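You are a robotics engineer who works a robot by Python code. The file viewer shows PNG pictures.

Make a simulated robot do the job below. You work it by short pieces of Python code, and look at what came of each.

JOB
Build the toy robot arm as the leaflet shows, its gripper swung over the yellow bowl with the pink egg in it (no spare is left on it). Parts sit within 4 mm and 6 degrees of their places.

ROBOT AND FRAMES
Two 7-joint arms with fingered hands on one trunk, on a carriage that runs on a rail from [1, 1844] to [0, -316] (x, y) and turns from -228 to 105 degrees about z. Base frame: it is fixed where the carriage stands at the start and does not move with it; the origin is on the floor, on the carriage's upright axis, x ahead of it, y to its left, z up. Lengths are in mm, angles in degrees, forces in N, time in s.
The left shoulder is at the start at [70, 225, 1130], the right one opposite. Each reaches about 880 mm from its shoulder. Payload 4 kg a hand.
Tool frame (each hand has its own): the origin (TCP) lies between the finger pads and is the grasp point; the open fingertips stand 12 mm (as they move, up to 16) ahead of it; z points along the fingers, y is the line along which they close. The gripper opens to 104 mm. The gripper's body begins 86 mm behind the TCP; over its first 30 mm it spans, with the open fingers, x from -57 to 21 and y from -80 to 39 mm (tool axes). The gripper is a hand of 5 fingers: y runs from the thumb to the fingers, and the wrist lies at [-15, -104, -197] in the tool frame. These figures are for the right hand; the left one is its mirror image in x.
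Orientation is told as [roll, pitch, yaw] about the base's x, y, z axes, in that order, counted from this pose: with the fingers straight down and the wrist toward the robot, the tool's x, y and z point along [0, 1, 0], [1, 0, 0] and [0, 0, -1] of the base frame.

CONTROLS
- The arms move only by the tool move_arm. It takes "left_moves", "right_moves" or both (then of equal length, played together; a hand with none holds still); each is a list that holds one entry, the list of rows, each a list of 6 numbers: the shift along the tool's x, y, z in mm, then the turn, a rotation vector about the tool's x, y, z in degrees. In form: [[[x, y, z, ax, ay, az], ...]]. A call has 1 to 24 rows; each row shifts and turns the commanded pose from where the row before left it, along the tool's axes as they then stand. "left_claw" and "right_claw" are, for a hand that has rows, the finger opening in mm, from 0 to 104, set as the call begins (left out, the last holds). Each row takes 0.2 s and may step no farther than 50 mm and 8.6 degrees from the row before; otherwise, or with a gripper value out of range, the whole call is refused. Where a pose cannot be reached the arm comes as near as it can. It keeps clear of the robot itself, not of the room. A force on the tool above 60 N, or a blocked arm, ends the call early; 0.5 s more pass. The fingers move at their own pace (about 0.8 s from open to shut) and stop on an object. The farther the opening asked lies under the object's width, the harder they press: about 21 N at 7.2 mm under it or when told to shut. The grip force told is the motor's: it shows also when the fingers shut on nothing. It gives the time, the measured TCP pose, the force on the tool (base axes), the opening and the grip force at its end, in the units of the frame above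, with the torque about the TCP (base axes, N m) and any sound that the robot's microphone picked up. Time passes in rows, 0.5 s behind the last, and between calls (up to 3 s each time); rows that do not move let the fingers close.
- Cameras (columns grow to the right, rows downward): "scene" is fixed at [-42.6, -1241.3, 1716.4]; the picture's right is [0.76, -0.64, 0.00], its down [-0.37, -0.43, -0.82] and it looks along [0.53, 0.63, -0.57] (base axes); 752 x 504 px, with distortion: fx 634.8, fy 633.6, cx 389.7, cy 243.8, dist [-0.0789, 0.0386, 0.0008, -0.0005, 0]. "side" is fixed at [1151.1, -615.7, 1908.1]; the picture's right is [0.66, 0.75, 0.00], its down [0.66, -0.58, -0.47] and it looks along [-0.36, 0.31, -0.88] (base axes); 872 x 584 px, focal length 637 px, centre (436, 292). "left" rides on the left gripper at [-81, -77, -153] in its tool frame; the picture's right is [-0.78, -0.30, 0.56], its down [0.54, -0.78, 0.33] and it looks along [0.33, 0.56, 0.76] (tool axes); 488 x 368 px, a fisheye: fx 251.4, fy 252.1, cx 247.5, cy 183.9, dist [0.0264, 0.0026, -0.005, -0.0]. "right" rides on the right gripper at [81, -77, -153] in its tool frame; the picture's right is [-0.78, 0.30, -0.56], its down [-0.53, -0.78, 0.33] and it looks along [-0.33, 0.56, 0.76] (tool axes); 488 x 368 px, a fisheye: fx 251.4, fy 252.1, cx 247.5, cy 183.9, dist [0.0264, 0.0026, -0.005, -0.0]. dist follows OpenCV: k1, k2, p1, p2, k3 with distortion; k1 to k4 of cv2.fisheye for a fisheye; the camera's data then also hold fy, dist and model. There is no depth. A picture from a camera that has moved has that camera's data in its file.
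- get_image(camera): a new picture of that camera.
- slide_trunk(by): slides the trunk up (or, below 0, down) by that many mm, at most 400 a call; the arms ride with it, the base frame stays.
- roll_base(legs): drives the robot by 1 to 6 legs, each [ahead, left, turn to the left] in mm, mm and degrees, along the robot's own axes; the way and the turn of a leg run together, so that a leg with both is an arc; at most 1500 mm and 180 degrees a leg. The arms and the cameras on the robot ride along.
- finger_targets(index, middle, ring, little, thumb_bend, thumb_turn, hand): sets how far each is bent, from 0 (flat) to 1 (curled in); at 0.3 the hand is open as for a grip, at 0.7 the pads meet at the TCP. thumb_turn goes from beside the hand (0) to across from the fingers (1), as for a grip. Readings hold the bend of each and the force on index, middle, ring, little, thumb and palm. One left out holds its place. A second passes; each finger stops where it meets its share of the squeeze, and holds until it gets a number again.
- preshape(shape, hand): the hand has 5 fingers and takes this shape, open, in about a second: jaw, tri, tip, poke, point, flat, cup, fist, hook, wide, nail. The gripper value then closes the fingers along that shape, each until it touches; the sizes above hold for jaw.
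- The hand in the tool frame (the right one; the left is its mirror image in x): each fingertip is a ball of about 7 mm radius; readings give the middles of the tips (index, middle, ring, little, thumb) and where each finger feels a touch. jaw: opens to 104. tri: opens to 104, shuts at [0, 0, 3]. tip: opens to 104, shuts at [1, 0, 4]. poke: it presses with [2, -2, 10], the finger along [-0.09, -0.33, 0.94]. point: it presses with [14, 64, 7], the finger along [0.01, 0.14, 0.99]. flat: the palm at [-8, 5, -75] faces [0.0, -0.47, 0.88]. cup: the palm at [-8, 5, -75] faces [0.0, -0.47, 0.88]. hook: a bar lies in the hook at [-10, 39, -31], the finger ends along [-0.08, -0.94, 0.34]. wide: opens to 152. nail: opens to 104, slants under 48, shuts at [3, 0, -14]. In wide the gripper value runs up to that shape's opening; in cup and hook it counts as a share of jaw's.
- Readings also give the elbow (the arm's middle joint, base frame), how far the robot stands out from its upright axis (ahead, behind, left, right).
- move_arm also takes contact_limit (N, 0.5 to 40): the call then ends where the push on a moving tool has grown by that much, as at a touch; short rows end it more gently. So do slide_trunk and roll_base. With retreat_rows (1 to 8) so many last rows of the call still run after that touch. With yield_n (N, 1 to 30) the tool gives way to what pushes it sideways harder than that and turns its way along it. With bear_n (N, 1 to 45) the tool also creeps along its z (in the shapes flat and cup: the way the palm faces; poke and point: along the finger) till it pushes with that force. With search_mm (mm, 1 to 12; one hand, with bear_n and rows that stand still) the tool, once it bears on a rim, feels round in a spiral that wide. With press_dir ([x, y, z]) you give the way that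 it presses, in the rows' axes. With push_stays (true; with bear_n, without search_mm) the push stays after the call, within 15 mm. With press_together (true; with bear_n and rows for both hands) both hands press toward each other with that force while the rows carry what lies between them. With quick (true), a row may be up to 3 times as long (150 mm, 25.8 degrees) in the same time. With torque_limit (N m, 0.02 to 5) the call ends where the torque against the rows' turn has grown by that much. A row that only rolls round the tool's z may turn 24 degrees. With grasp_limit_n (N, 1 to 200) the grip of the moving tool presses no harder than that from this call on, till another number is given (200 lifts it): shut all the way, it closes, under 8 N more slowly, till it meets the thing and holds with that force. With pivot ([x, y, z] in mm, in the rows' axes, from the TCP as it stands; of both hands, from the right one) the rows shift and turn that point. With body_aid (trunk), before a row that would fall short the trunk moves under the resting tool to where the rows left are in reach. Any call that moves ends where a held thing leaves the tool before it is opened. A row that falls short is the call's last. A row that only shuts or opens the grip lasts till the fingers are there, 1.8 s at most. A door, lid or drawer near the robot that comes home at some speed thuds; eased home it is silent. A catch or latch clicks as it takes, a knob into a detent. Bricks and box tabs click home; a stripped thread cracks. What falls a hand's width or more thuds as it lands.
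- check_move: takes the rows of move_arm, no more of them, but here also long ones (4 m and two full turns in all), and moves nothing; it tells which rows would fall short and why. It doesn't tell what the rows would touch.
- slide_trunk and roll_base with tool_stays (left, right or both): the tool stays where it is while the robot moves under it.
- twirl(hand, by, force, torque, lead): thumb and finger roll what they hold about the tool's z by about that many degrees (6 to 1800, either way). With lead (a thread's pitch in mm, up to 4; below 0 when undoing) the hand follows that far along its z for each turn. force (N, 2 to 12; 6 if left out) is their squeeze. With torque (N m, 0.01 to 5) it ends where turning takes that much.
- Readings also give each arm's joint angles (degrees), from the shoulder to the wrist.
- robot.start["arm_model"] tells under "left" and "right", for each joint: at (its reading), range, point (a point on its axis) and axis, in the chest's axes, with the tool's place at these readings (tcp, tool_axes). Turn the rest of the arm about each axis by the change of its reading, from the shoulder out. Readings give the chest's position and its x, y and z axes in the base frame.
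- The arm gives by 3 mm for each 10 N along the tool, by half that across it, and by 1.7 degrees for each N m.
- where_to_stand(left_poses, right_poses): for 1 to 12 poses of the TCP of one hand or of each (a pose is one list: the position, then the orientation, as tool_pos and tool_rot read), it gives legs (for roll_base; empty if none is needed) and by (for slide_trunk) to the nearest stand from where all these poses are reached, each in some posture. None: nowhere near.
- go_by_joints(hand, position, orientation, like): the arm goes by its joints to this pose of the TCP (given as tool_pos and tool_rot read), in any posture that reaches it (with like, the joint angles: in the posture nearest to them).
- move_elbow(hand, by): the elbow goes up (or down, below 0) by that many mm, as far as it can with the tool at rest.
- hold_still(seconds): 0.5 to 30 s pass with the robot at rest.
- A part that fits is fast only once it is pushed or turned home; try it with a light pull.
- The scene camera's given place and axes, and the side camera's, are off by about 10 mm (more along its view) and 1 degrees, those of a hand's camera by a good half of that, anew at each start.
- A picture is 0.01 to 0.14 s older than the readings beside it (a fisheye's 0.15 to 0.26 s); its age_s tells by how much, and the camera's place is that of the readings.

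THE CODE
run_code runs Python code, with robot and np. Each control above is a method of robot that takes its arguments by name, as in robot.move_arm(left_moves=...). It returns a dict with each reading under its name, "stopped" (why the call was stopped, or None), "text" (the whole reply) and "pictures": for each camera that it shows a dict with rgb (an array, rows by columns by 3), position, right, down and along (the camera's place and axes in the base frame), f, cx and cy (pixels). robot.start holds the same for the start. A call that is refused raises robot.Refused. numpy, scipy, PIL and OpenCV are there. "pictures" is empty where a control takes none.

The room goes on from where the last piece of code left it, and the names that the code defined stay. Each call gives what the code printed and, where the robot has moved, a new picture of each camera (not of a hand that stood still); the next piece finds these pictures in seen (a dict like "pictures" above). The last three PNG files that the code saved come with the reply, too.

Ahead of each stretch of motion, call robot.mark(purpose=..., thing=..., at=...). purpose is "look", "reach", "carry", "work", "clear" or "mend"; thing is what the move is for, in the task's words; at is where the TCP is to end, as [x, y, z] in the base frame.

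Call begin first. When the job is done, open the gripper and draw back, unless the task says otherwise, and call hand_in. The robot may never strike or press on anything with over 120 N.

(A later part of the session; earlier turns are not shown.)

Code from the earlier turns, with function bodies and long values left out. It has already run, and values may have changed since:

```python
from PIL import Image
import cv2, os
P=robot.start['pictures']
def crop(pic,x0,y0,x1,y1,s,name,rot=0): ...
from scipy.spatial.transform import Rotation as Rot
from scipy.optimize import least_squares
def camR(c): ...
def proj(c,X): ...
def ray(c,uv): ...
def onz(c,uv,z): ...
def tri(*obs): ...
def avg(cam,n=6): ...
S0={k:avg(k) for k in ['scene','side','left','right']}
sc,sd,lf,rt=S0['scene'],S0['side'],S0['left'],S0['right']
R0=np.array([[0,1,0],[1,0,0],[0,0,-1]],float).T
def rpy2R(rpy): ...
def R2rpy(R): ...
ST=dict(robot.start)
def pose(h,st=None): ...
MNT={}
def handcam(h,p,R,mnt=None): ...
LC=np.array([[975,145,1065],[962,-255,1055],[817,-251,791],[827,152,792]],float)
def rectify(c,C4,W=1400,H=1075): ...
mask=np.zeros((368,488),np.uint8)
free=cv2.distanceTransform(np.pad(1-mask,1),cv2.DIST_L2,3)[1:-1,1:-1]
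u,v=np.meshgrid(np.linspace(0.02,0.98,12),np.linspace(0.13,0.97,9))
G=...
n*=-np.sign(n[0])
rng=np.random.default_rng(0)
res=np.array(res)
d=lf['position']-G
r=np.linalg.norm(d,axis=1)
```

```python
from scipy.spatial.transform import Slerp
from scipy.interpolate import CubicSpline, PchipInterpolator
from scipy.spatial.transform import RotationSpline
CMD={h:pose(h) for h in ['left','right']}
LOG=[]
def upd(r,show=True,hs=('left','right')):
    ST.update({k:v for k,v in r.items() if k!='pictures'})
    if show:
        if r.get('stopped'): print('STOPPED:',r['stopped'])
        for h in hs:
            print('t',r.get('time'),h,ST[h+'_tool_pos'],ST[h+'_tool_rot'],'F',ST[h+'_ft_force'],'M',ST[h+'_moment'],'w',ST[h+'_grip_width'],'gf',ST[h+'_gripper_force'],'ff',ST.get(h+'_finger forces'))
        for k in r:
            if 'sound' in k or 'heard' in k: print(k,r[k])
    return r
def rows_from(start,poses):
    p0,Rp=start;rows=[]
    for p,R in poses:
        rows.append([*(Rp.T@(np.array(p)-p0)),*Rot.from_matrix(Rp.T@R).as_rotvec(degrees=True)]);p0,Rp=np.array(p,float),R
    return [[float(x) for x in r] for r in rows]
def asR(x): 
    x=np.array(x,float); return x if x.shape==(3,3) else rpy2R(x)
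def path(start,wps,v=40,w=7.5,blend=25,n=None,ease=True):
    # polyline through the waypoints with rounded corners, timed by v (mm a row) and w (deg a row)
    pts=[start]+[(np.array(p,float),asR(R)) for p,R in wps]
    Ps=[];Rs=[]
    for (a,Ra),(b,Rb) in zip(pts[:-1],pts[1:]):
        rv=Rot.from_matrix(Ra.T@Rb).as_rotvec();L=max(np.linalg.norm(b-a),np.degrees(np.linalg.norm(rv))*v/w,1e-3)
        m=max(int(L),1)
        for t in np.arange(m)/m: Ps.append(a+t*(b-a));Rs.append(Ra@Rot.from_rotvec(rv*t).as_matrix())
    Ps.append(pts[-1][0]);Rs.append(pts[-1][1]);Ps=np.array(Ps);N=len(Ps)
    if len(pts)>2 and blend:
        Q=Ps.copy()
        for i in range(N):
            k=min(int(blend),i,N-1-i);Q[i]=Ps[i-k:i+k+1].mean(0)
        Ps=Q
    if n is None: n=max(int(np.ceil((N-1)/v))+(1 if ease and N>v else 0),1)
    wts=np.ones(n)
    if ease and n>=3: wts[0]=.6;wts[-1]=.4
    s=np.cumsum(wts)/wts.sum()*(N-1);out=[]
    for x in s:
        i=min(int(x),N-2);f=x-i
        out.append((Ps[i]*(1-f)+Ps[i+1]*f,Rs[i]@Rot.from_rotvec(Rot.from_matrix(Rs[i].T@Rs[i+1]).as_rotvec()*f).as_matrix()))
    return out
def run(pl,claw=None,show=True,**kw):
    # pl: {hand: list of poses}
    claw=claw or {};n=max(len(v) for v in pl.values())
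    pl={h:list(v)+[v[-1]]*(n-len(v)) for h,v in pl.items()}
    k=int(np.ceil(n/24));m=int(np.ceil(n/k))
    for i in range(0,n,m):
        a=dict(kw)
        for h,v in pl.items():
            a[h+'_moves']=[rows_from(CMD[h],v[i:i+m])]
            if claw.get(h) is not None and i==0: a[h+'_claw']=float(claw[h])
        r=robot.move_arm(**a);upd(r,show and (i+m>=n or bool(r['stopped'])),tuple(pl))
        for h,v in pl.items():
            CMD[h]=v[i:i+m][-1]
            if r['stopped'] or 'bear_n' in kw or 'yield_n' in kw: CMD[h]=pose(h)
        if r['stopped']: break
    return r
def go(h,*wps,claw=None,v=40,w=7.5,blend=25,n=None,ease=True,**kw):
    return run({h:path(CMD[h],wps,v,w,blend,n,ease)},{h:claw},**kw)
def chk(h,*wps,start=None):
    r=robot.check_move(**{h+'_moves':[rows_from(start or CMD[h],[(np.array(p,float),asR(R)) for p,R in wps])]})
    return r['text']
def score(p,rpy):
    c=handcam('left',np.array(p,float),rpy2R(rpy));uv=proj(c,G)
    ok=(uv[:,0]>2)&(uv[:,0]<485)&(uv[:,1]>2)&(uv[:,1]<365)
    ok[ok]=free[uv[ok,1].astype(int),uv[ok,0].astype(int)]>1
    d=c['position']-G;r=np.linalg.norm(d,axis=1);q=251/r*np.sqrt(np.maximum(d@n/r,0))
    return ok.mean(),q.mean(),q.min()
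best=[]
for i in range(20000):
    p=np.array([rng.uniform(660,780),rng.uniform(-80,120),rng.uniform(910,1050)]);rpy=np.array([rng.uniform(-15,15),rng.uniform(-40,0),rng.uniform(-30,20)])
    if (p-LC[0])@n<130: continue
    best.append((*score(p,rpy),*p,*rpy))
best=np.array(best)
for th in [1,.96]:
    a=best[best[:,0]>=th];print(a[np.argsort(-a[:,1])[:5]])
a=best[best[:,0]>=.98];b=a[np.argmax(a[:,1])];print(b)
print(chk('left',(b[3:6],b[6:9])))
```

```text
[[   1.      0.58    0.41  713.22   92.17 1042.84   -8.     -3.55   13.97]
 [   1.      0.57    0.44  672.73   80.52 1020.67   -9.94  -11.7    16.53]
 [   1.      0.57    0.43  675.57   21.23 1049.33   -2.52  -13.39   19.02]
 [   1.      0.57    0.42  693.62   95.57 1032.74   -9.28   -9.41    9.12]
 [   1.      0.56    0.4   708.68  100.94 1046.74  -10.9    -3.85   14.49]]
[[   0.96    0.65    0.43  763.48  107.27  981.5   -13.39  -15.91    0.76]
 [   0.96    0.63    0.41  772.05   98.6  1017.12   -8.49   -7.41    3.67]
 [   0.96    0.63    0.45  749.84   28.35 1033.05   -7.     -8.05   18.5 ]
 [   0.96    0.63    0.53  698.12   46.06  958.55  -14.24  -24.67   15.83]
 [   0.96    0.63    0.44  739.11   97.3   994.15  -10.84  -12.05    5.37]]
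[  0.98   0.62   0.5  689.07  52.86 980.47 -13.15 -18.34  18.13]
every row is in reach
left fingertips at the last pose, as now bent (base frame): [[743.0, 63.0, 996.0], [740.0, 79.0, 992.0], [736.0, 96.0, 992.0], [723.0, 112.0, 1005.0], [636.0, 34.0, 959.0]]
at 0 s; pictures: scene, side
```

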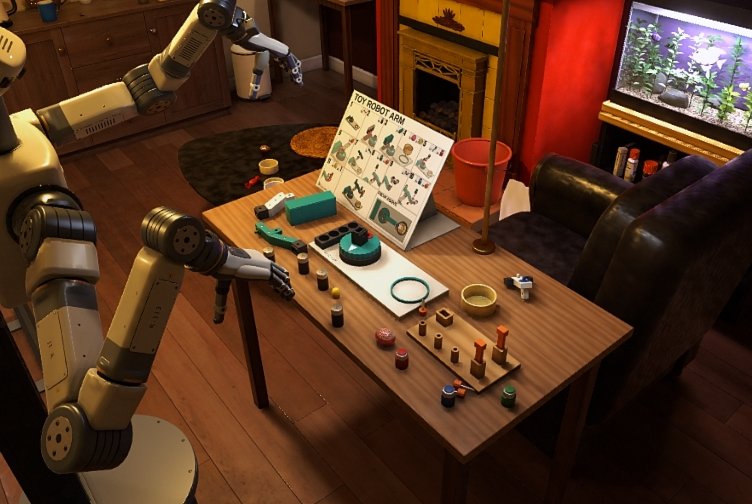

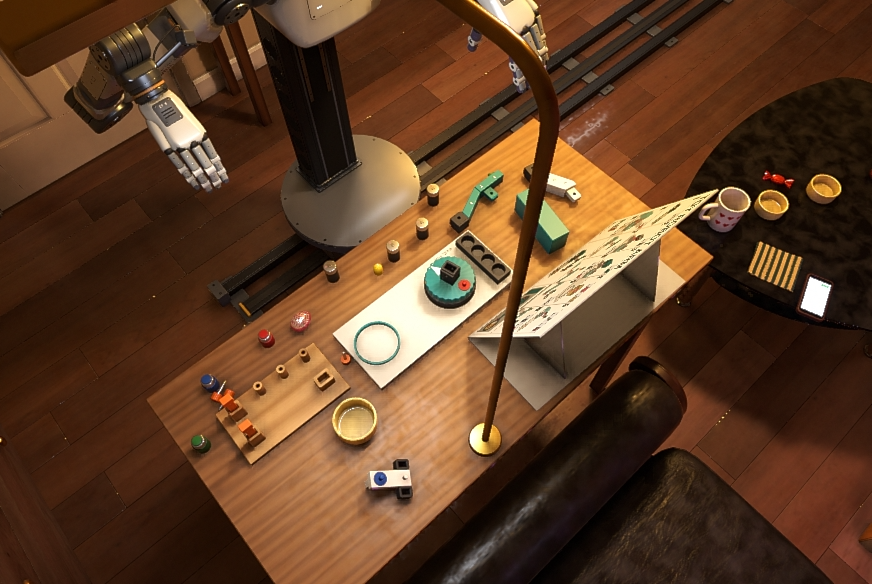

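```python
VIEWS=[]
def keep(name,cams,nav=4):
    d={k:avg(k,nav) for k in cams}
    d['st']={k:v for k,v in ST.items() if k not in('pictures','arm_model','text')};d['cmd']=dict(CMD);d['name']=name
    VIEWS.append(d);return d
VIEWS.append({**S0,'st':{k:v for k,v in robot.start.items() if k not in('pictures','arm_model','text')},'cmd':dict(CMD),'name':'start'})
robot.mark(purpose='look',thing='leaflet',at=[698,46,962])
r=go('left',([698,46,962],[-14,-24,16]))
print(r['text'])
V1=keep('leaflet',['left','scene','side'],6)
crop(V1['left'],0,0,488,368,3,'a.png')
Image.fromarray(rectify(V1['left'],LC+np.array([[10,20,20],[10,-15,20],[-10,-15,-20],[-10,20,-20]]),1600,1250)).save('b.png')
```

```text
t 2.1 left [696.7, 43.3, 961.5] [-14.2, -24.1, 15.8] F [-0.5, 0.3, -0.6] M [0.01, -0.01, 0.01] w 103.6 gf 0.1 ff [0.0, 0.0, 0.1, 0.0, 0.0, 0.1]
time: 2.1
left_tool_pos: [696.7, 43.3, 961.5]
left_tool_rot: [-14.2, -24.1, 15.8]
left_ft_force: [-0.5, 0.3, -0.6]
left_moment: [0.01, -0.01, 0.01]
left_grip_width: 103.6
left_gripper_force: 0.1
left_shape: jaw
left_bend: [0.3, 0.3, 0.3, 0.3, 0.3, 0.97]
left_finger forces: [0.0, 0.0, 0.1, 0.0, 0.0, 0.1]
left_fingertips: [[-5.0, 57.7, 3.0], [11.4, 59.2, 4.2], [28.5, 59.6, 0.5], [42.6, 56.3, -18.6], [0.5, -58.5, 1.9]]
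left_joint angles: [69.9, 22.6, -70.3, 94.6, 13.9, -78.7, 83.9]
left_elbow: [374.2, 340.1, 1024.0]
right_tool_pos: [293.4, -445.4, 1012.2]
right_tool_rot: [0.0, 0.0, 0.1]
right_ft_force: [-0.1, -0.9, 0.1]
right_moment: [0.02, 0.0, 0.02]
right_grip_width: 103.6
right_gripper_force: 0.0
right_shape: jaw
right_bend: [0.3, 0.3, 0.3, 0.3, 0.3, 0.97]
right_finger forces: [0.1, 0.0, 0.1, 0.0, 0.0, 0.0]
right_fingertips: [[6.0, 58.3, 3.3], [-11.1, 58.4, 3.7], [-27.3, 59.6, -0.5], [-43.4, 57.4, -18.5], [0.3, -58.8, 2.2]]
right_joint angles: [-30.8, 54.4, 75.7, 137.9, 84.4, -102.1, 13.3]
right_elbow: [-17.0, -512.2, 970.0]
left joints allow a turn about the tool's z of: [70.0, -120.0]
trunk travel left (down, up): [-625.0, 315.0]
robot x, y, heading: [2.4, -1.4, -0.4]
stands out: [762.0, 228.0, 2064.0, 580.0]
chest position: [-0.0, 0.3, 1129.9]
chest axes: [[1.0, 0.0, -0.0001], [0.0, 1.0, 0.0001], [0.0001, -0.0001, 1.0]]
at 2 s; pictures: scene, left, side, a.png, b.png
```

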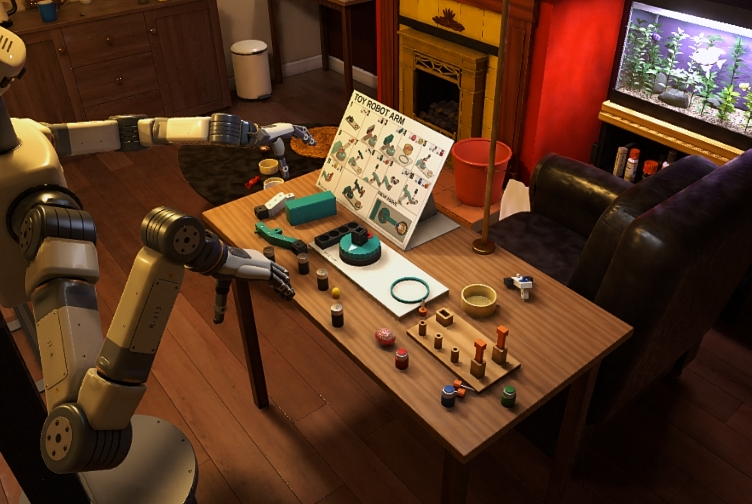

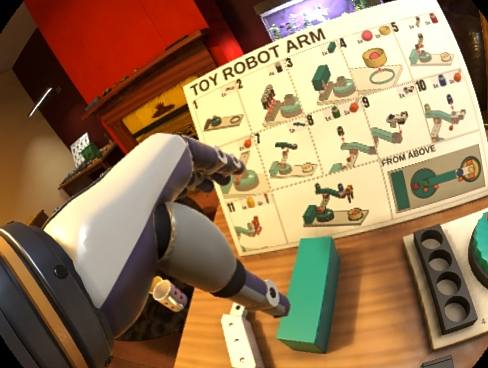

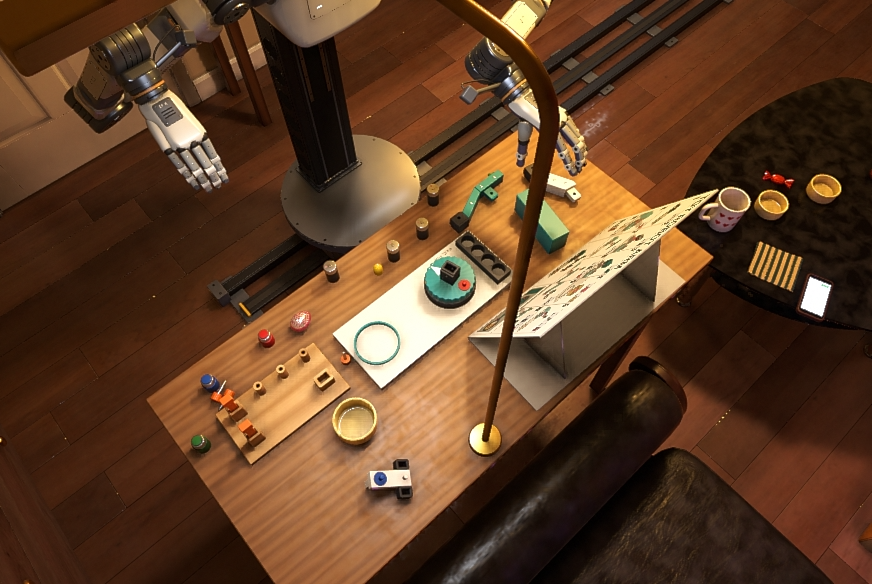

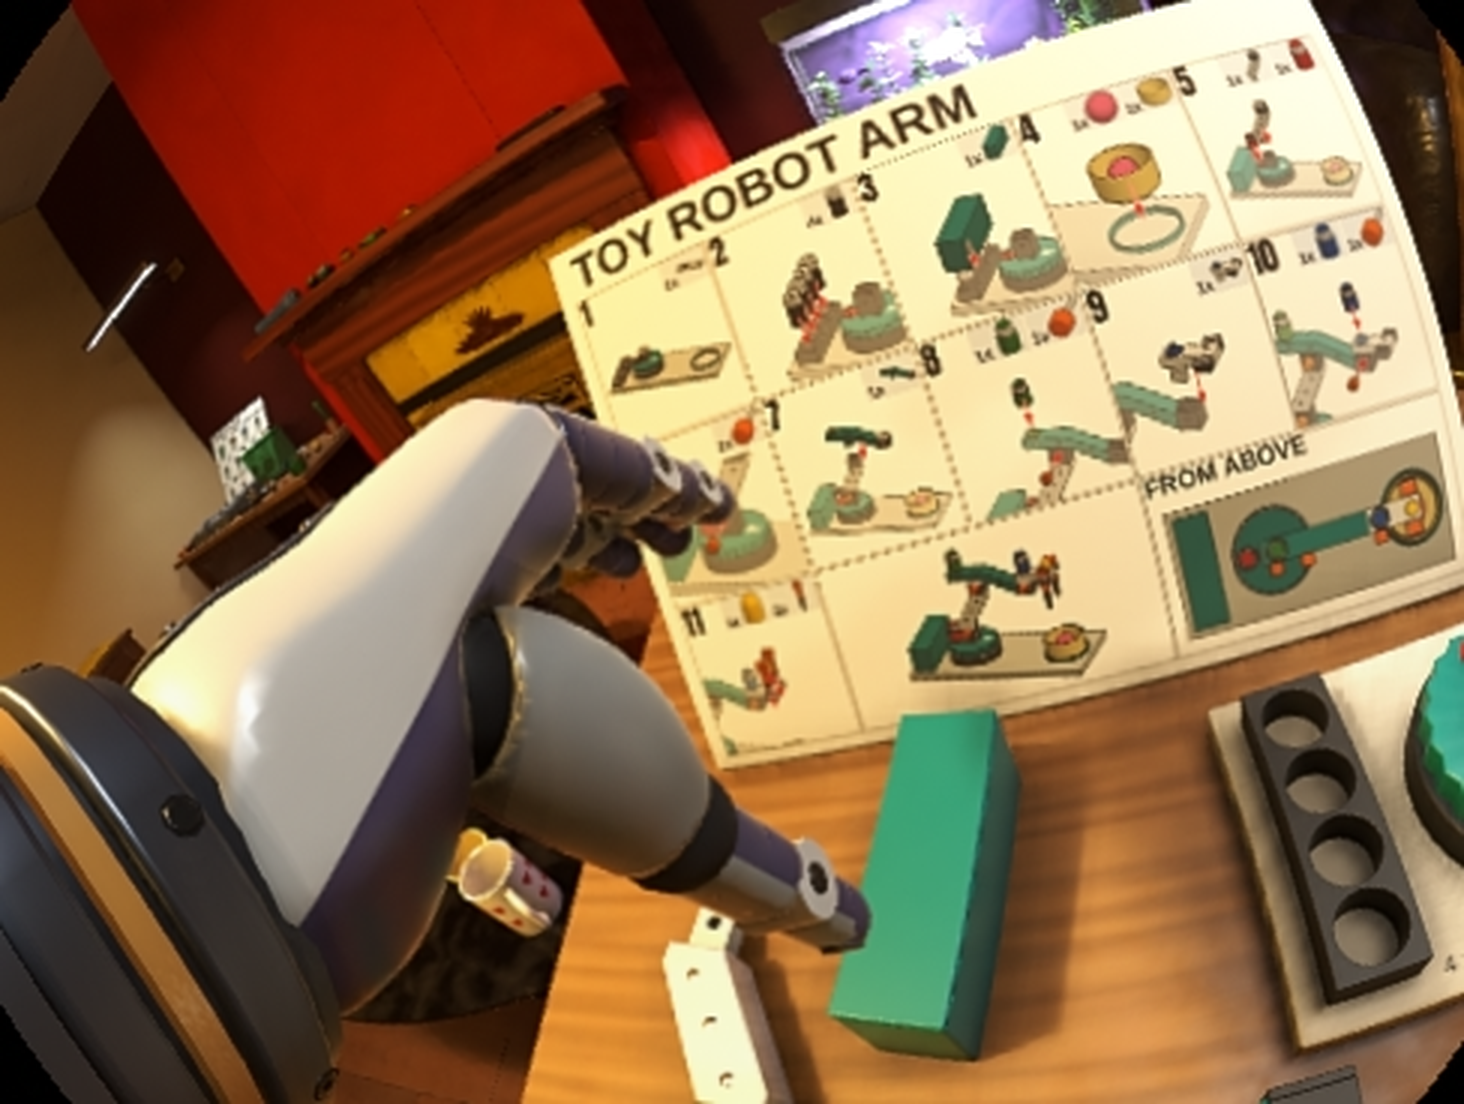

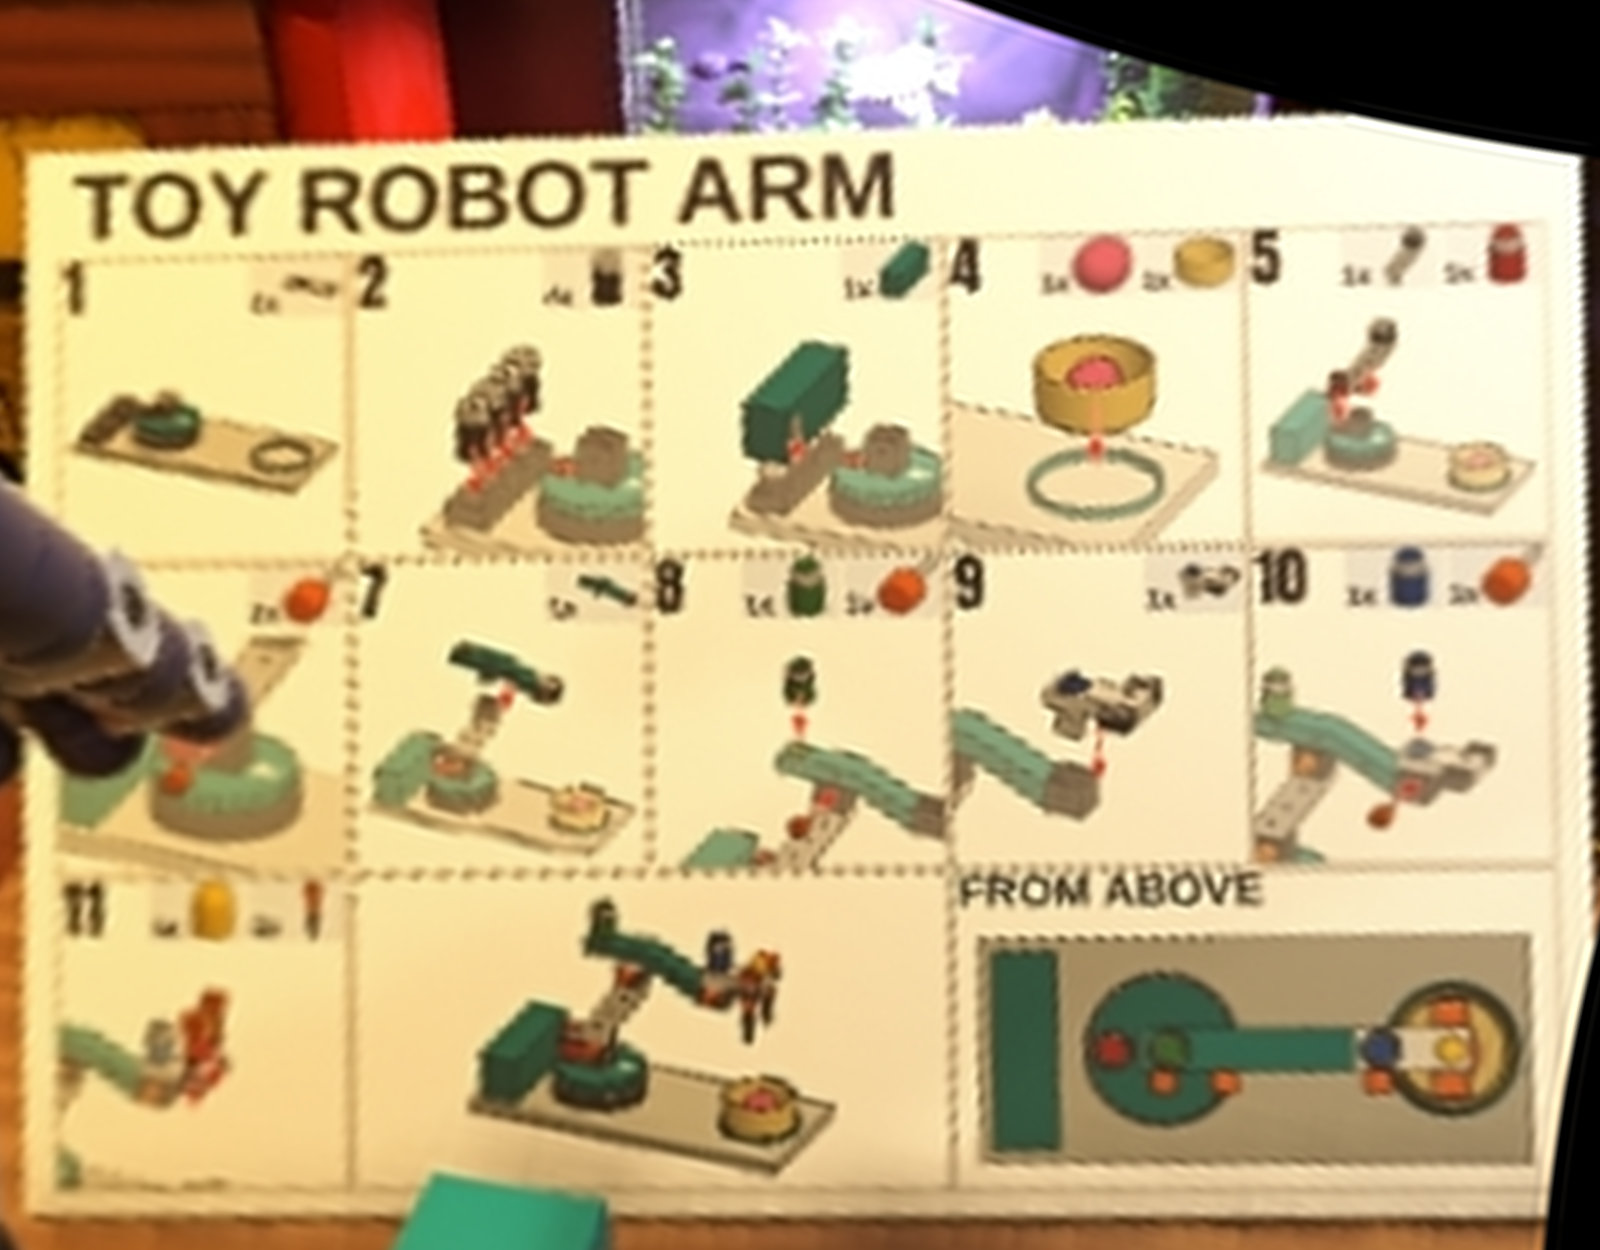

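```python
from PIL import ImageDraw
for V in VIEWS:
    for h in ['left','right']:
        if h in V:
            p,R=pose(h,V['st']);c=V[h]
            print(V['name'],h,R.T@(np.array(c['position'])-p),np.round((camR(c)@R).ravel(),4).tolist())
def gcrop(c,x0,y0,x1,y1,s,name=None,step=10,gamma=1.0,lines=None,pts=None):
    rgb=c['rgb']
    if gamma!=1: rgb=(255*(rgb/255.)**gamma).astype(np.uint8)
    x0,y0,x1,y1=[int(round(t)) for t in (x0,y0,x1,y1)]
    im=Image.fromarray(rgb).crop((x0,y0,x1,y1)).resize((int((x1-x0)*s),int((y1-y0)*s)),Image.BICUBIC)
    d=ImageDraw.Draw(im)
    if step:
        for x in range(-(-x0//step)*step,x1,step):
            d.line([((x-x0)*s,0),((x-x0)*s,6)],fill=(0,255,255));d.text(((x-x0)*s+2,6),str(x),fill=(0,255,255))
        for y in range(-(-y0//step)*step,y1,step):
            d.line([(0,(y-y0)*s),(6,(y-y0)*s)],fill=(0,255,255));d.text((8,(y-y0)*s-5),str(y),fill=(0,255,255))
    for L in lines or []:
        col=(255,0,255)
        if isinstance(L,tuple): L,col=L
        uv=(proj(c,L)-[x0,y0])*s;d.line([tuple(q) for q in uv],fill=col,width=1)
    for X in (pts if pts is not None else []):
        u,v=(proj(c,X)[0]-[x0,y0])*s;d.line([(u-5,v),(u+5,v)],fill=(255,0,255));d.line([(u,v-5),(u,v+5)],fill=(255,0,255))
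    if name: im.save(name)
    return im
gcrop(rt,20,0,330,210,4.5,'a.png',20)
gcrop(lf,330,10,488,190,6,'b.png',20)
```

```text
start left [ -82.2   -75.94 -152.34] [-0.7769, -0.2963, 0.5555, 0.5346, -0.7766, 0.3333, 0.3326, 0.5559, 0.7618]
start right [  80.03  -77.06 -153.  ] [-0.7771, 0.2953, -0.5558, -0.5338, -0.7771, 0.3334, -0.3335, 0.5558, 0.7615]
leaflet left [ -81.94  -75.11 -153.14] [-0.776, -0.2957, 0.5571, 0.5338, -0.7785, 0.3303, 0.3361, 0.5537, 0.7619]
at 2 s; pictures: a.png, b.png
```

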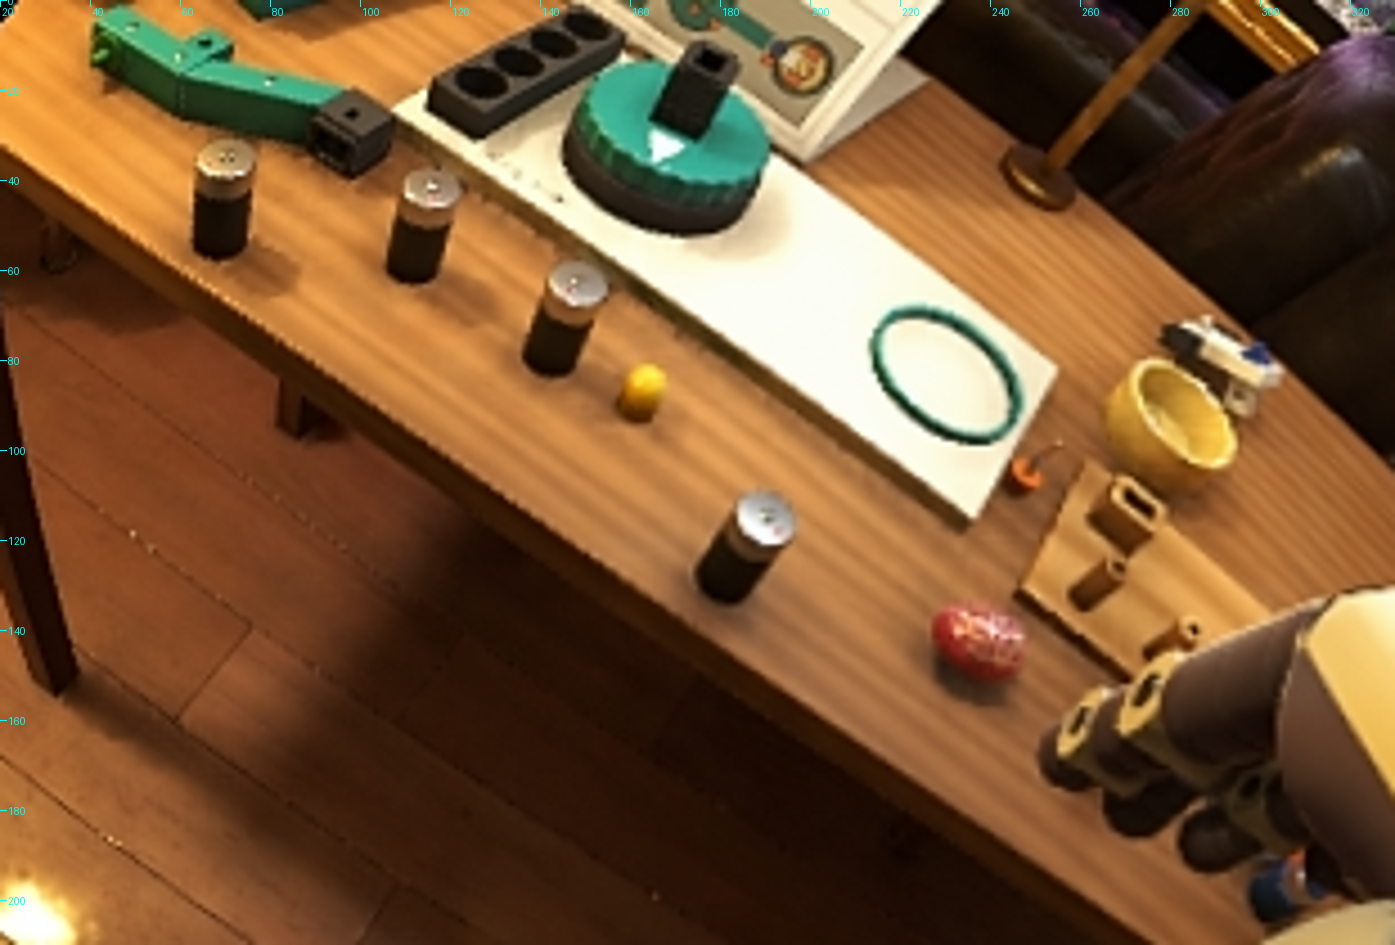

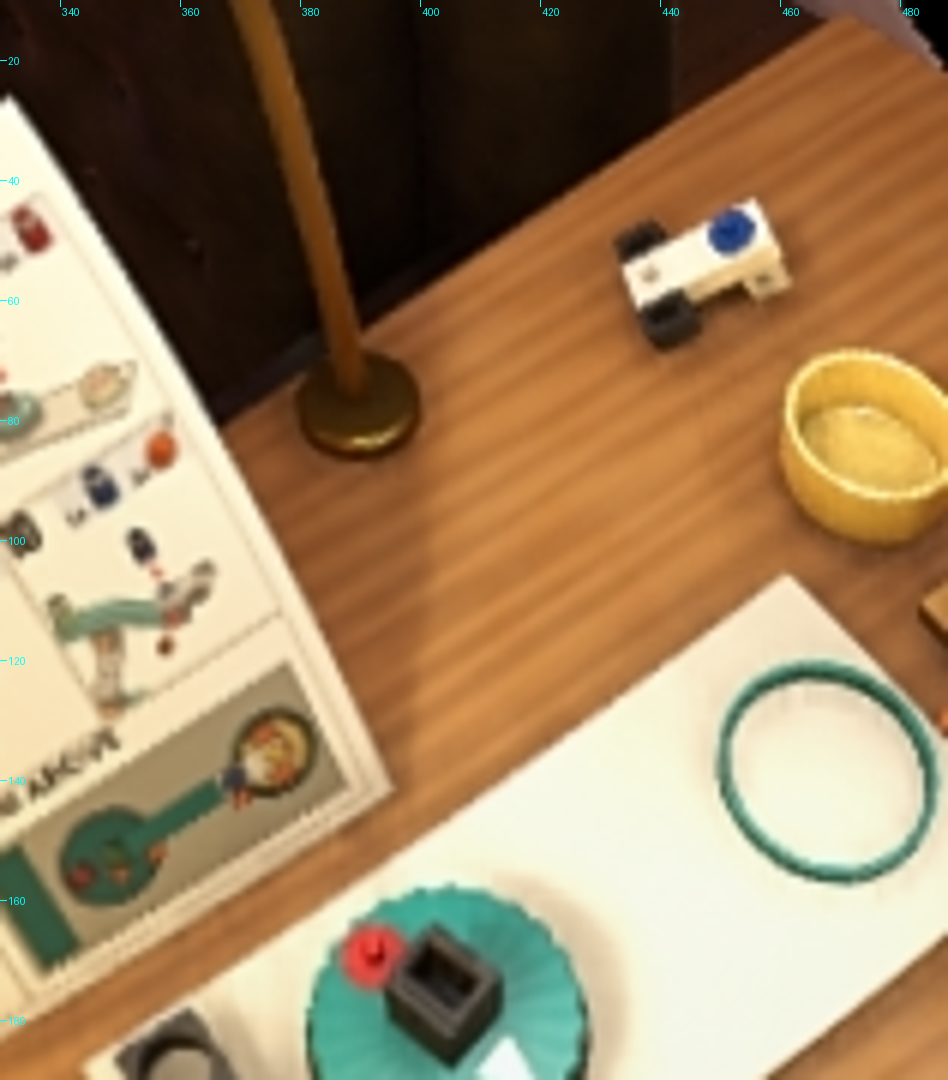

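```python
OBS=[]  # (view index, cam, name, u, v)
def add(vi,cam,x0,y0,s,d):
    for k,(X,Y) in d.items():
        OBS[:]=[o for o in OBS if o[:3]!=(vi,cam,k)]
        OBS.append((vi,cam,k,x0+X/s,y0+Y/s))
add(0,'scene',230,170,4,dict(pNL=(314,295),pNR=(678,587),pFR=(877,481),B1=(155,320),B2=(291,347),B3=(369,412),B4=(428,551),H1=(376,271),H2=(415,254),H3=(453,237),H4=(491,220),cNL=(218,124),cNR=(243,159),cFR=(423,112),cFL=(398,84),T1=(769,610),T2=(834,662),T3=(901,716),tNL=(706,645),tNR=(994,882),tFR=(1163,777),mR=(687,726),mB=(874,875),mG=(1121,876),F1=(1001,688),F2=(1090,632),gS=(277,299),gT=(187,239),wS=(122,152),wT=(239,101),ring=(720,479),bowl=(996,503)))
add(0,'scene',305,80,6,dict(lTL=(297,57),lTR=(895,360),lBR=(600,1025),lBL=(63,630)))
add(0,'side',140,290,4.5,dict(pNR=(868,197),pFR=(1087,441),T1=(735,280),T2=(633,355),T3=(529,431),tNL=(779,238),tNR=(341,562),tFR=(499,780),tFL=(946,437),mR=(556,196),mB=(296,401),mG=(256,675),F1=(388,495),F2=(473,607),ring=(1067,238),bowl=(966,581),tabNR=(30,494)))
add(0,'side',310,150,4.5,dict(B1=(553,174),B2=(503,327),B3=(372,427),B4=(89,520),H1=(709,403),H2=(754,446),H3=(801,490),H4=(848,535),pNL=(712,360),gS=(671,305),gT=(816,194),wT=(1190,197),cFR=(1089,410),cFL=(1166,367),cNR=(929,204),lTR=(1039,838),lBR=(718,845)))
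add(0,'side',0,0,1,dict(lTL=(718.5,190)))
add(0,'left',250,140,5,dict(pNL=(627,516),pFL=(469,238),H1=(651,416),H2=(616,355),H3=(582,297),H4=(548,241),B1=(743,761),B2=(854,547),B3=(1022,430),gS=(655,577),gT=(452,699),wT=(108,583),wS=(214,770),cFL=(197,343),cFR=(279,316),cNR=(346,609),cNL=(252,622),lBL=(25,434)))
add(0,'left',330,10,6,dict(lTR=(10,95),lBR=(393,790),pFR=(787,574),ring=(828,772)))
add(1,'left',0,0,3,dict(H1=(1371,927),H2=(1346,850),H3=(1320,781),H4=(1296,716),pFL=(1208,709),pNL=(1298,1047),cFL=(902,715),cFR=(995,709),cNR=(945,1033),cNL=(831,1013),wT=(714,923),lTL=(548,256),lBL=(722,768)))
add(0,'right',20,0,4.5,dict(B1=(226,159),B2=(432,188),B3=(578,284),B4=(766,518),gS=(352,114),gT=(206,43),H1=(482,82),H2=(519,62),H3=(555,43),H4=(589,25),pNL=(391,108),pNR=(971,520),pFR=(1058,371),ring=(947,375),T1=(1116,567),T2=(1191,631),tNL=(1018,587),tFL=(1088,459),bowl=(1182,414),lBR=(806,160)))
M0={'left':np.array([[-0.7769,-0.2960,0.5557],[0.5343,-0.7770,0.3330],[0.3334,0.5556,0.7617]]),'right':np.array([[-0.7769,0.2960,-0.5557],[-0.5343,-0.7770,0.3330],[-0.3334,0.5556,0.7617]])}
for h in M0:
    U,_,Vt=np.linalg.svd(M0[h]);M0[h]=U@Vt
MNT0={'left':(np.array([-81.,-77,-153]),M0['left']),'right':(np.array([81.,-77,-153]),M0['right'])}
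def rv(x): return Rot.from_rotvec(x,degrees=True).as_matrix()
def toolpose(V,h):
    # mean of the tool reading and what the camera's reading implies
    p,R=pose(h,V['st']);c=V[h];t,M=MNT0[h];R2=camR(c).T@M;p2=np.array(c['position'])-R2@t
    Rm=R@Rot.from_rotvec(Rot.from_matrix(R.T@R2).as_rotvec()/2).as_matrix()
    return (p+p2)/2,Rm
CAL={k:np.zeros(6) for k in ['scene','side','left','right']};DV={}
def cam(vi,k,cal=None,dv=None):
    V=VIEWS[vi] if isinstance(vi,int) else vi;cal=cal or CAL;dv=DV if dv is None else dv
    c=dict(V[k]);x=cal[k]
    if k in('scene','side'):
        c['position']=np.array(V[k]['position'])+x[:3];Rc=rv(x[3:])@camR(V[k])
    else:
        if '_tp'+k not in V: V['_tp'+k]=toolpose(V,k)
        p,R=V['_tp'+k];e=dv.get((vi%len(VIEWS),k),np.zeros(6)) if isinstance(vi,int) else np.zeros(6)
        p=p+e[:3];R=rv(e[3:])@R;t,M=MNT0[k]
        c['position']=p+R@(t+x[:3]);Rc=rv(x[3:])@M@R.T;c['tp']=p;c['tR']=R
    c['right'],c['down'],c['along']=Rc
    return c
PT={};FIX={}
LEVEL=[['pNL','pNR','pFR','pFL'],['B1','B2','B3','B4'],['H1','H2','H3','H4'],['cNL','cNR','cFL','cFR'],['T1','T2','T3'],['tNL','tNR','tFR','tFL'],['mR','mG','mB'],['F1','F2'],['lTL','lTR'],['lBL','lBR']]
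EXTRA=[]
def ba(verbose=True):
    from collections import defaultdict
    cnt=defaultdict(list)
    for o in OBS: cnt[o[2]].append(o)
    names=[k for k,v in cnt.items() if len(v)>=2 or k in FIX]
    for k in names:
        if k in FIX: PT[k]=np.array(FIX[k][0],float)
        elif k not in PT: PT[k]=tri(*[(cam(o[0],o[1]),np.array(o[3:])) for o in cnt[k]])[0]
    groups=defaultdict(list)
    for o in OBS:
        if o[2] in names: groups[o[:2]].append(o)
    hv=[g for g in groups if g[1] in('left','right')];ks=list(CAL);idx={k:i for i,k in enumerate(names)}
    GG={g:(np.array([idx[o[2]] for o in v]),np.array([o[3:] for o in v])) for g,v in groups.items()}
    def unpack(x):
        cal={k:x[6*i:6*i+6] for i,k in enumerate(ks)};dv={g:x[24+6*i:30+6*i] for i,g in enumerate(hv)}
        return cal,dv,x[24+6*len(hv):].reshape(-1,3)
    def f(x):
        cal,dv,X=unpack(x);r=[]
        for g,(ii,uv) in GG.items(): r.append(((proj(cam(g[0],g[1],cal,dv),X[ii])-uv)/0.35).ravel())
        for k in ks: r.append(cal[k]/([8,8,8,.7,.7,.7] if k in('scene','side') else [3.5,3.5,3.5,.45,.45,.45]))
        for g in hv: r.append(dv[g]/[.7,.7,.7,.12,.12,.12])
        for L in LEVEL:
            z=X[[idx[k] for k in L if k in idx],2]
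            if len(z)>1: r.append((z-z.mean())/.3)
        for k,(Y,s) in FIX.items():
            if k in idx: r.append((X[idx[k]]-Y)/s)
        for fn in EXTRA: r.append(np.atleast_1d(fn(lambda k:X[idx[k]])))
        return np.concatenate(r)
    x0=np.concatenate([*[CAL[k] for k in ks],*[DV.get(g,np.zeros(6)) for g in hv],*[PT[k] for k in names]])
    s=least_squares(f,x0,loss='soft_l1',f_scale=2.0,x_scale='jac',max_nfev=40)
    cal,dv,X=unpack(s.x);CAL.update(cal);DV.update(dv);PT.update({k:X[i] for k,i in idx.items()})
    C=np.linalg.pinv(s.jac.T@s.jac);sd_=np.sqrt(np.diag(C));calS,_,XS=unpack(sd_)
    for k in ks: print(k,CAL[k],'+-',calS[k])
    for g,(ii,uv) in GG.items():
        e=proj(cam(*g),X[ii])-uv;en=np.linalg.norm(e,axis=1)
        print(g,'rms %.2f'%np.sqrt((en**2).mean()),DV.get(g,''),[(names[i],np.round(ee,1).tolist()) for i,ee,q in zip(ii,e,en) if q>1])
    if verbose:
        for k in names:
            if verbose is True or k in verbose: print(k,PT[k],XS[idx[k]])
ba()
```

```text
scene [-0.84  4.46  2.24  0.45  0.87  0.18] +- [5.02 4.74 4.17 0.14 0.17 0.17]
side [ -7.54 -12.99  10.23   0.2    0.06  -0.89] +- [4.56 4.13 3.68 0.16 0.18 0.18]
left [ 3.3   3.15  0.15  0.3   0.05 -0.41] +- [2.97 2.06 2.21 0.2  0.18 0.19]
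right [-1.93  0.66  0.17 -0.3  -0.07  0.02] +- [2.71 2.56 2.39 0.23 0.2  0.19]
(0, 'scene') rms 0.52  [('cNL', [0.3, 1.1]), ('cNR', [-1.2, 0.0])]
(0, 'side') rms 0.38  [('cNR', [-0.4, -1.0])]
(0, 'left') rms 0.45 [ 0.21  0.06 -0.2  -0.09 -0.07 -0.  ] [('cNR', [0.1, -1.4])]
(1, 'left') rms 0.35 [-0.17  0.06  0.12  0.08  0.13  0.01] []
(0, 'right') rms 0.30 [ 0.03 -0.07 -0.01  0.01 -0.02  0.01] []
pNL [626.84 -85.38 794.11] [2.15 2.87 2.82]
pNR [ 625.8  -444.36  794.05] [2.55 2.65 2.82]
pFR [ 773.93 -445.5   794.  ] [2.68 2.77 2.83]
B1 [514.54 -84.52 826.08] [2.17 2.87 2.74]
B2 [ 564.32 -159.69  826.08] [2.18 2.74 2.74]
B3 [ 565.51 -239.91  826.07] [2.24 2.64 2.74]
B4 [ 518.8  -363.95  826.22] [2.39 2.58 2.74]
H1 [ 654.63 -115.09  816.67] [2.13 2.83 2.78]
H2 [ 684.72 -115.33  816.65] [2.16 2.86 2.78]
H3 [ 714.72 -115.42  816.6 ] [2.19 2.88 2.78]
H4 [ 745.22 -116.15  816.73] [2.24 2.91 2.78]
cNL [657.64  72.44 832.62] [2.12 3.25 2.8 ]
cNR [646.94  31.37 832.35] [2.09 3.12 2.79]
cFR [777.46   3.53 832.48] [2.27 3.15 2.78]
cFL [786.18  44.65 832.66] [2.29 3.24 2.79]
T1 [ 631.34 -512.56  822.14] [2.65 2.69 2.75]
T2 [ 630.18 -563.23  822.14] [2.75 2.74 2.75]
T3 [ 629.05 -613.33  822.21] [2.87 2.8  2.76]
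tNL [ 612.84 -483.27  788.61] [2.63 2.68 2.87]
tNR [ 608.95 -701.08  788.89] [3.12 2.96 2.89]
tFR [ 725.18 -704.36  788.69] [3.18 2.98 2.88]
mR [ 547.   -545.48  816.05] [2.72 2.74 2.83]
mB [ 551.24 -676.53  816.01] [3.   2.89 2.83]
mG [ 638.42 -750.05  816.05] [3.22 3.03 2.83]
F1 [ 638.96 -668.1   876.57] [2.98 2.87 2.69]
F2 [ 698.16 -668.85  876.79] [2.99 2.88 2.7 ]
gS [597.5  -85.   805.51] [2.19 2.9  2.89]
gT [593.33  14.97 798.82] [2.19 3.11 2.95]
wS [609.67 125.58 807.95] [2.31 3.58 3.27]
wT [715.4  146.67 797.97] [2.29 3.51 3.02]
ring [ 699.72 -393.88  798.71] [2.5  2.68 2.88]
bowl [ 793.   -520.32  813.68] [2.81 2.82 2.89]
lTL [ 967.88  161.47 1045.44] [2.55 3.75 2.36]
lTR [ 953.92 -257.03 1045.46] [2.54 3.04 2.35]
lBR [ 805.54 -251.72  783.57] [2.49 2.88 2.97]
lBL [817.46 166.66 783.68] [2.59 3.72 3.  ]
tFL [ 731.56 -486.38  788.74] [2.73 2.76 2.88]
pFL [776.37 -87.02 794.11] [2.42 3.   2.84]
at 2 s; pictures: none, as the robot has not moved
```

```python
def planeview(c,o,ex,ey,ra,rb,s,step=10,gamma=1.0,lines=None,lab=None):
    # picture of the plane o+a*ex+b*ey; a runs to the right, b downward
    a=ra[0]+(np.arange(int(abs(ra[1]-ra[0])*s))+.5)/s*np.sign(ra[1]-ra[0]);b=rb[0]+(np.arange(int(abs(rb[1]-rb[0])*s))+.5)/s*np.sign(rb[1]-rb[0])
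    A,B=np.meshgrid(a,b);X=np.array(o,float)+A[...,None]*np.array(ex,float)+B[...,None]*np.array(ey,float)
    uv=(proj(c,X.reshape(-1,3))-.5).reshape(*A.shape,2).astype(np.float32)
    rgb=c['rgb']
    if gamma!=1: rgb=(255*(rgb/255.)**gamma).astype(np.uint8)
    im=Image.fromarray(cv2.remap(rgb,uv[...,0],uv[...,1],cv2.INTER_CUBIC));d=ImageDraw.Draw(im)
    if step:
        xs=range(int(np.ceil(min(ra)/step))*step,int(max(ra))+1,step);ys=range(int(np.ceil(min(rb)/step))*step,int(max(rb))+1,step)
        for x in xs:
            u=abs(x-ra[0])*s;d.text((u+2,2),str(x),fill=(0,255,255))
            for y in ys:
                v=abs(y-rb[0])*s;d.line([(u-2,v),(u+2,v)],fill=(0,255,255));d.line([(u,v-2),(u,v+2)],fill=(0,255,255))
        for y in ys: d.text((2,abs(y-rb[0])*s-5),str(y),fill=(0,255,255))
    for L in lines or []:
        col=(255,0,255)
        if isinstance(L,tuple): L,col=L
        L=np.array(L,float);C=np.array(c['position']);nn=np.cross(ex,ey);t=((np.array(o)-C)@nn)/((L-C)@nn);Q=C+(L-C)*t[:,None]-np.array(o)
        d.line([((q@np.array(ex)-ra[0])*s*np.sign(ra[1]-ra[0]),(q@np.array(ey)-rb[0])*s*np.sign(rb[1]-rb[0])) for q in Q],fill=col)
    if lab: d.text((30,20),lab,fill=(255,255,0))
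    return im
def top(c,z,xr,yr,s,**k):  # x up, y to the left
    return planeview(c,[0,0,z],[0,1,0],[1,0,0],(max(yr),min(yr)),(max(xr),min(xr)),s,**k)
def tile(ims,name,cols=None):
    cols=cols or len(ims);w=max(i.width for i in ims);h=max(i.height for i in ims);rws=-(-len(ims)//cols)
    T=Image.new('RGB',(w*cols+4*(cols-1),h*rws+4*(rws-1)))
    for k,i in enumerate(ims): T.paste(i,((k%cols)*(w+4),(k//cols)*(h+4)))
    T.save(name)
tile([top(cam(0,'left'),804,(530,750),(-120,190),3.2,step=20),top(cam(0,'side'),804,(530,750),(-120,190),3.2,step=20)],'a.png',1)
tile([top(cam(0,k),826,(630,770),(-260,-120),4.5,step=20,gamma=.7) for k in['left','side','scene','right']],'b.png',2)
def circ(c,r,nrm=(0,0,1),n=40):
    nrm=np.array(nrm,float);nrm/=np.linalg.norm(nrm);a=np.cross(nrm,[1,0,0] if abs(nrm[0])<.9 else [0,1,0]);a/=np.linalg.norm(a);b=np.cross(nrm,a)
    t=np.linspace(0,2*np.pi,n+1)[:,None];return np.array(c,float)+r*(np.cos(t)*a+np.sin(t)*b)
def tips(vi,h,c,r=7):
    st=VIEWS[vi]['st'];p,R=pose(h,st)
    if 'tp' in c and h in VIEWS[vi]: p,R=cam(vi,h)['tp'],cam(vi,h)['tR']
    return [circ(p+R@np.array(t),r,p+R@np.array(t)-c['position']) for t in st[h+'_fingertips']]
ims=[]
for vi,h in[(0,'right'),(1,'left')]:
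    c=cam(vi,h);ims.append(gcrop(c,185,130,325,330,4.5,gamma=.6,step=20,lines=tips(vi,h,c)))
tile(ims,'c.png')
```

```text
at 2 s; pictures: a.png, b.png, c.png
```

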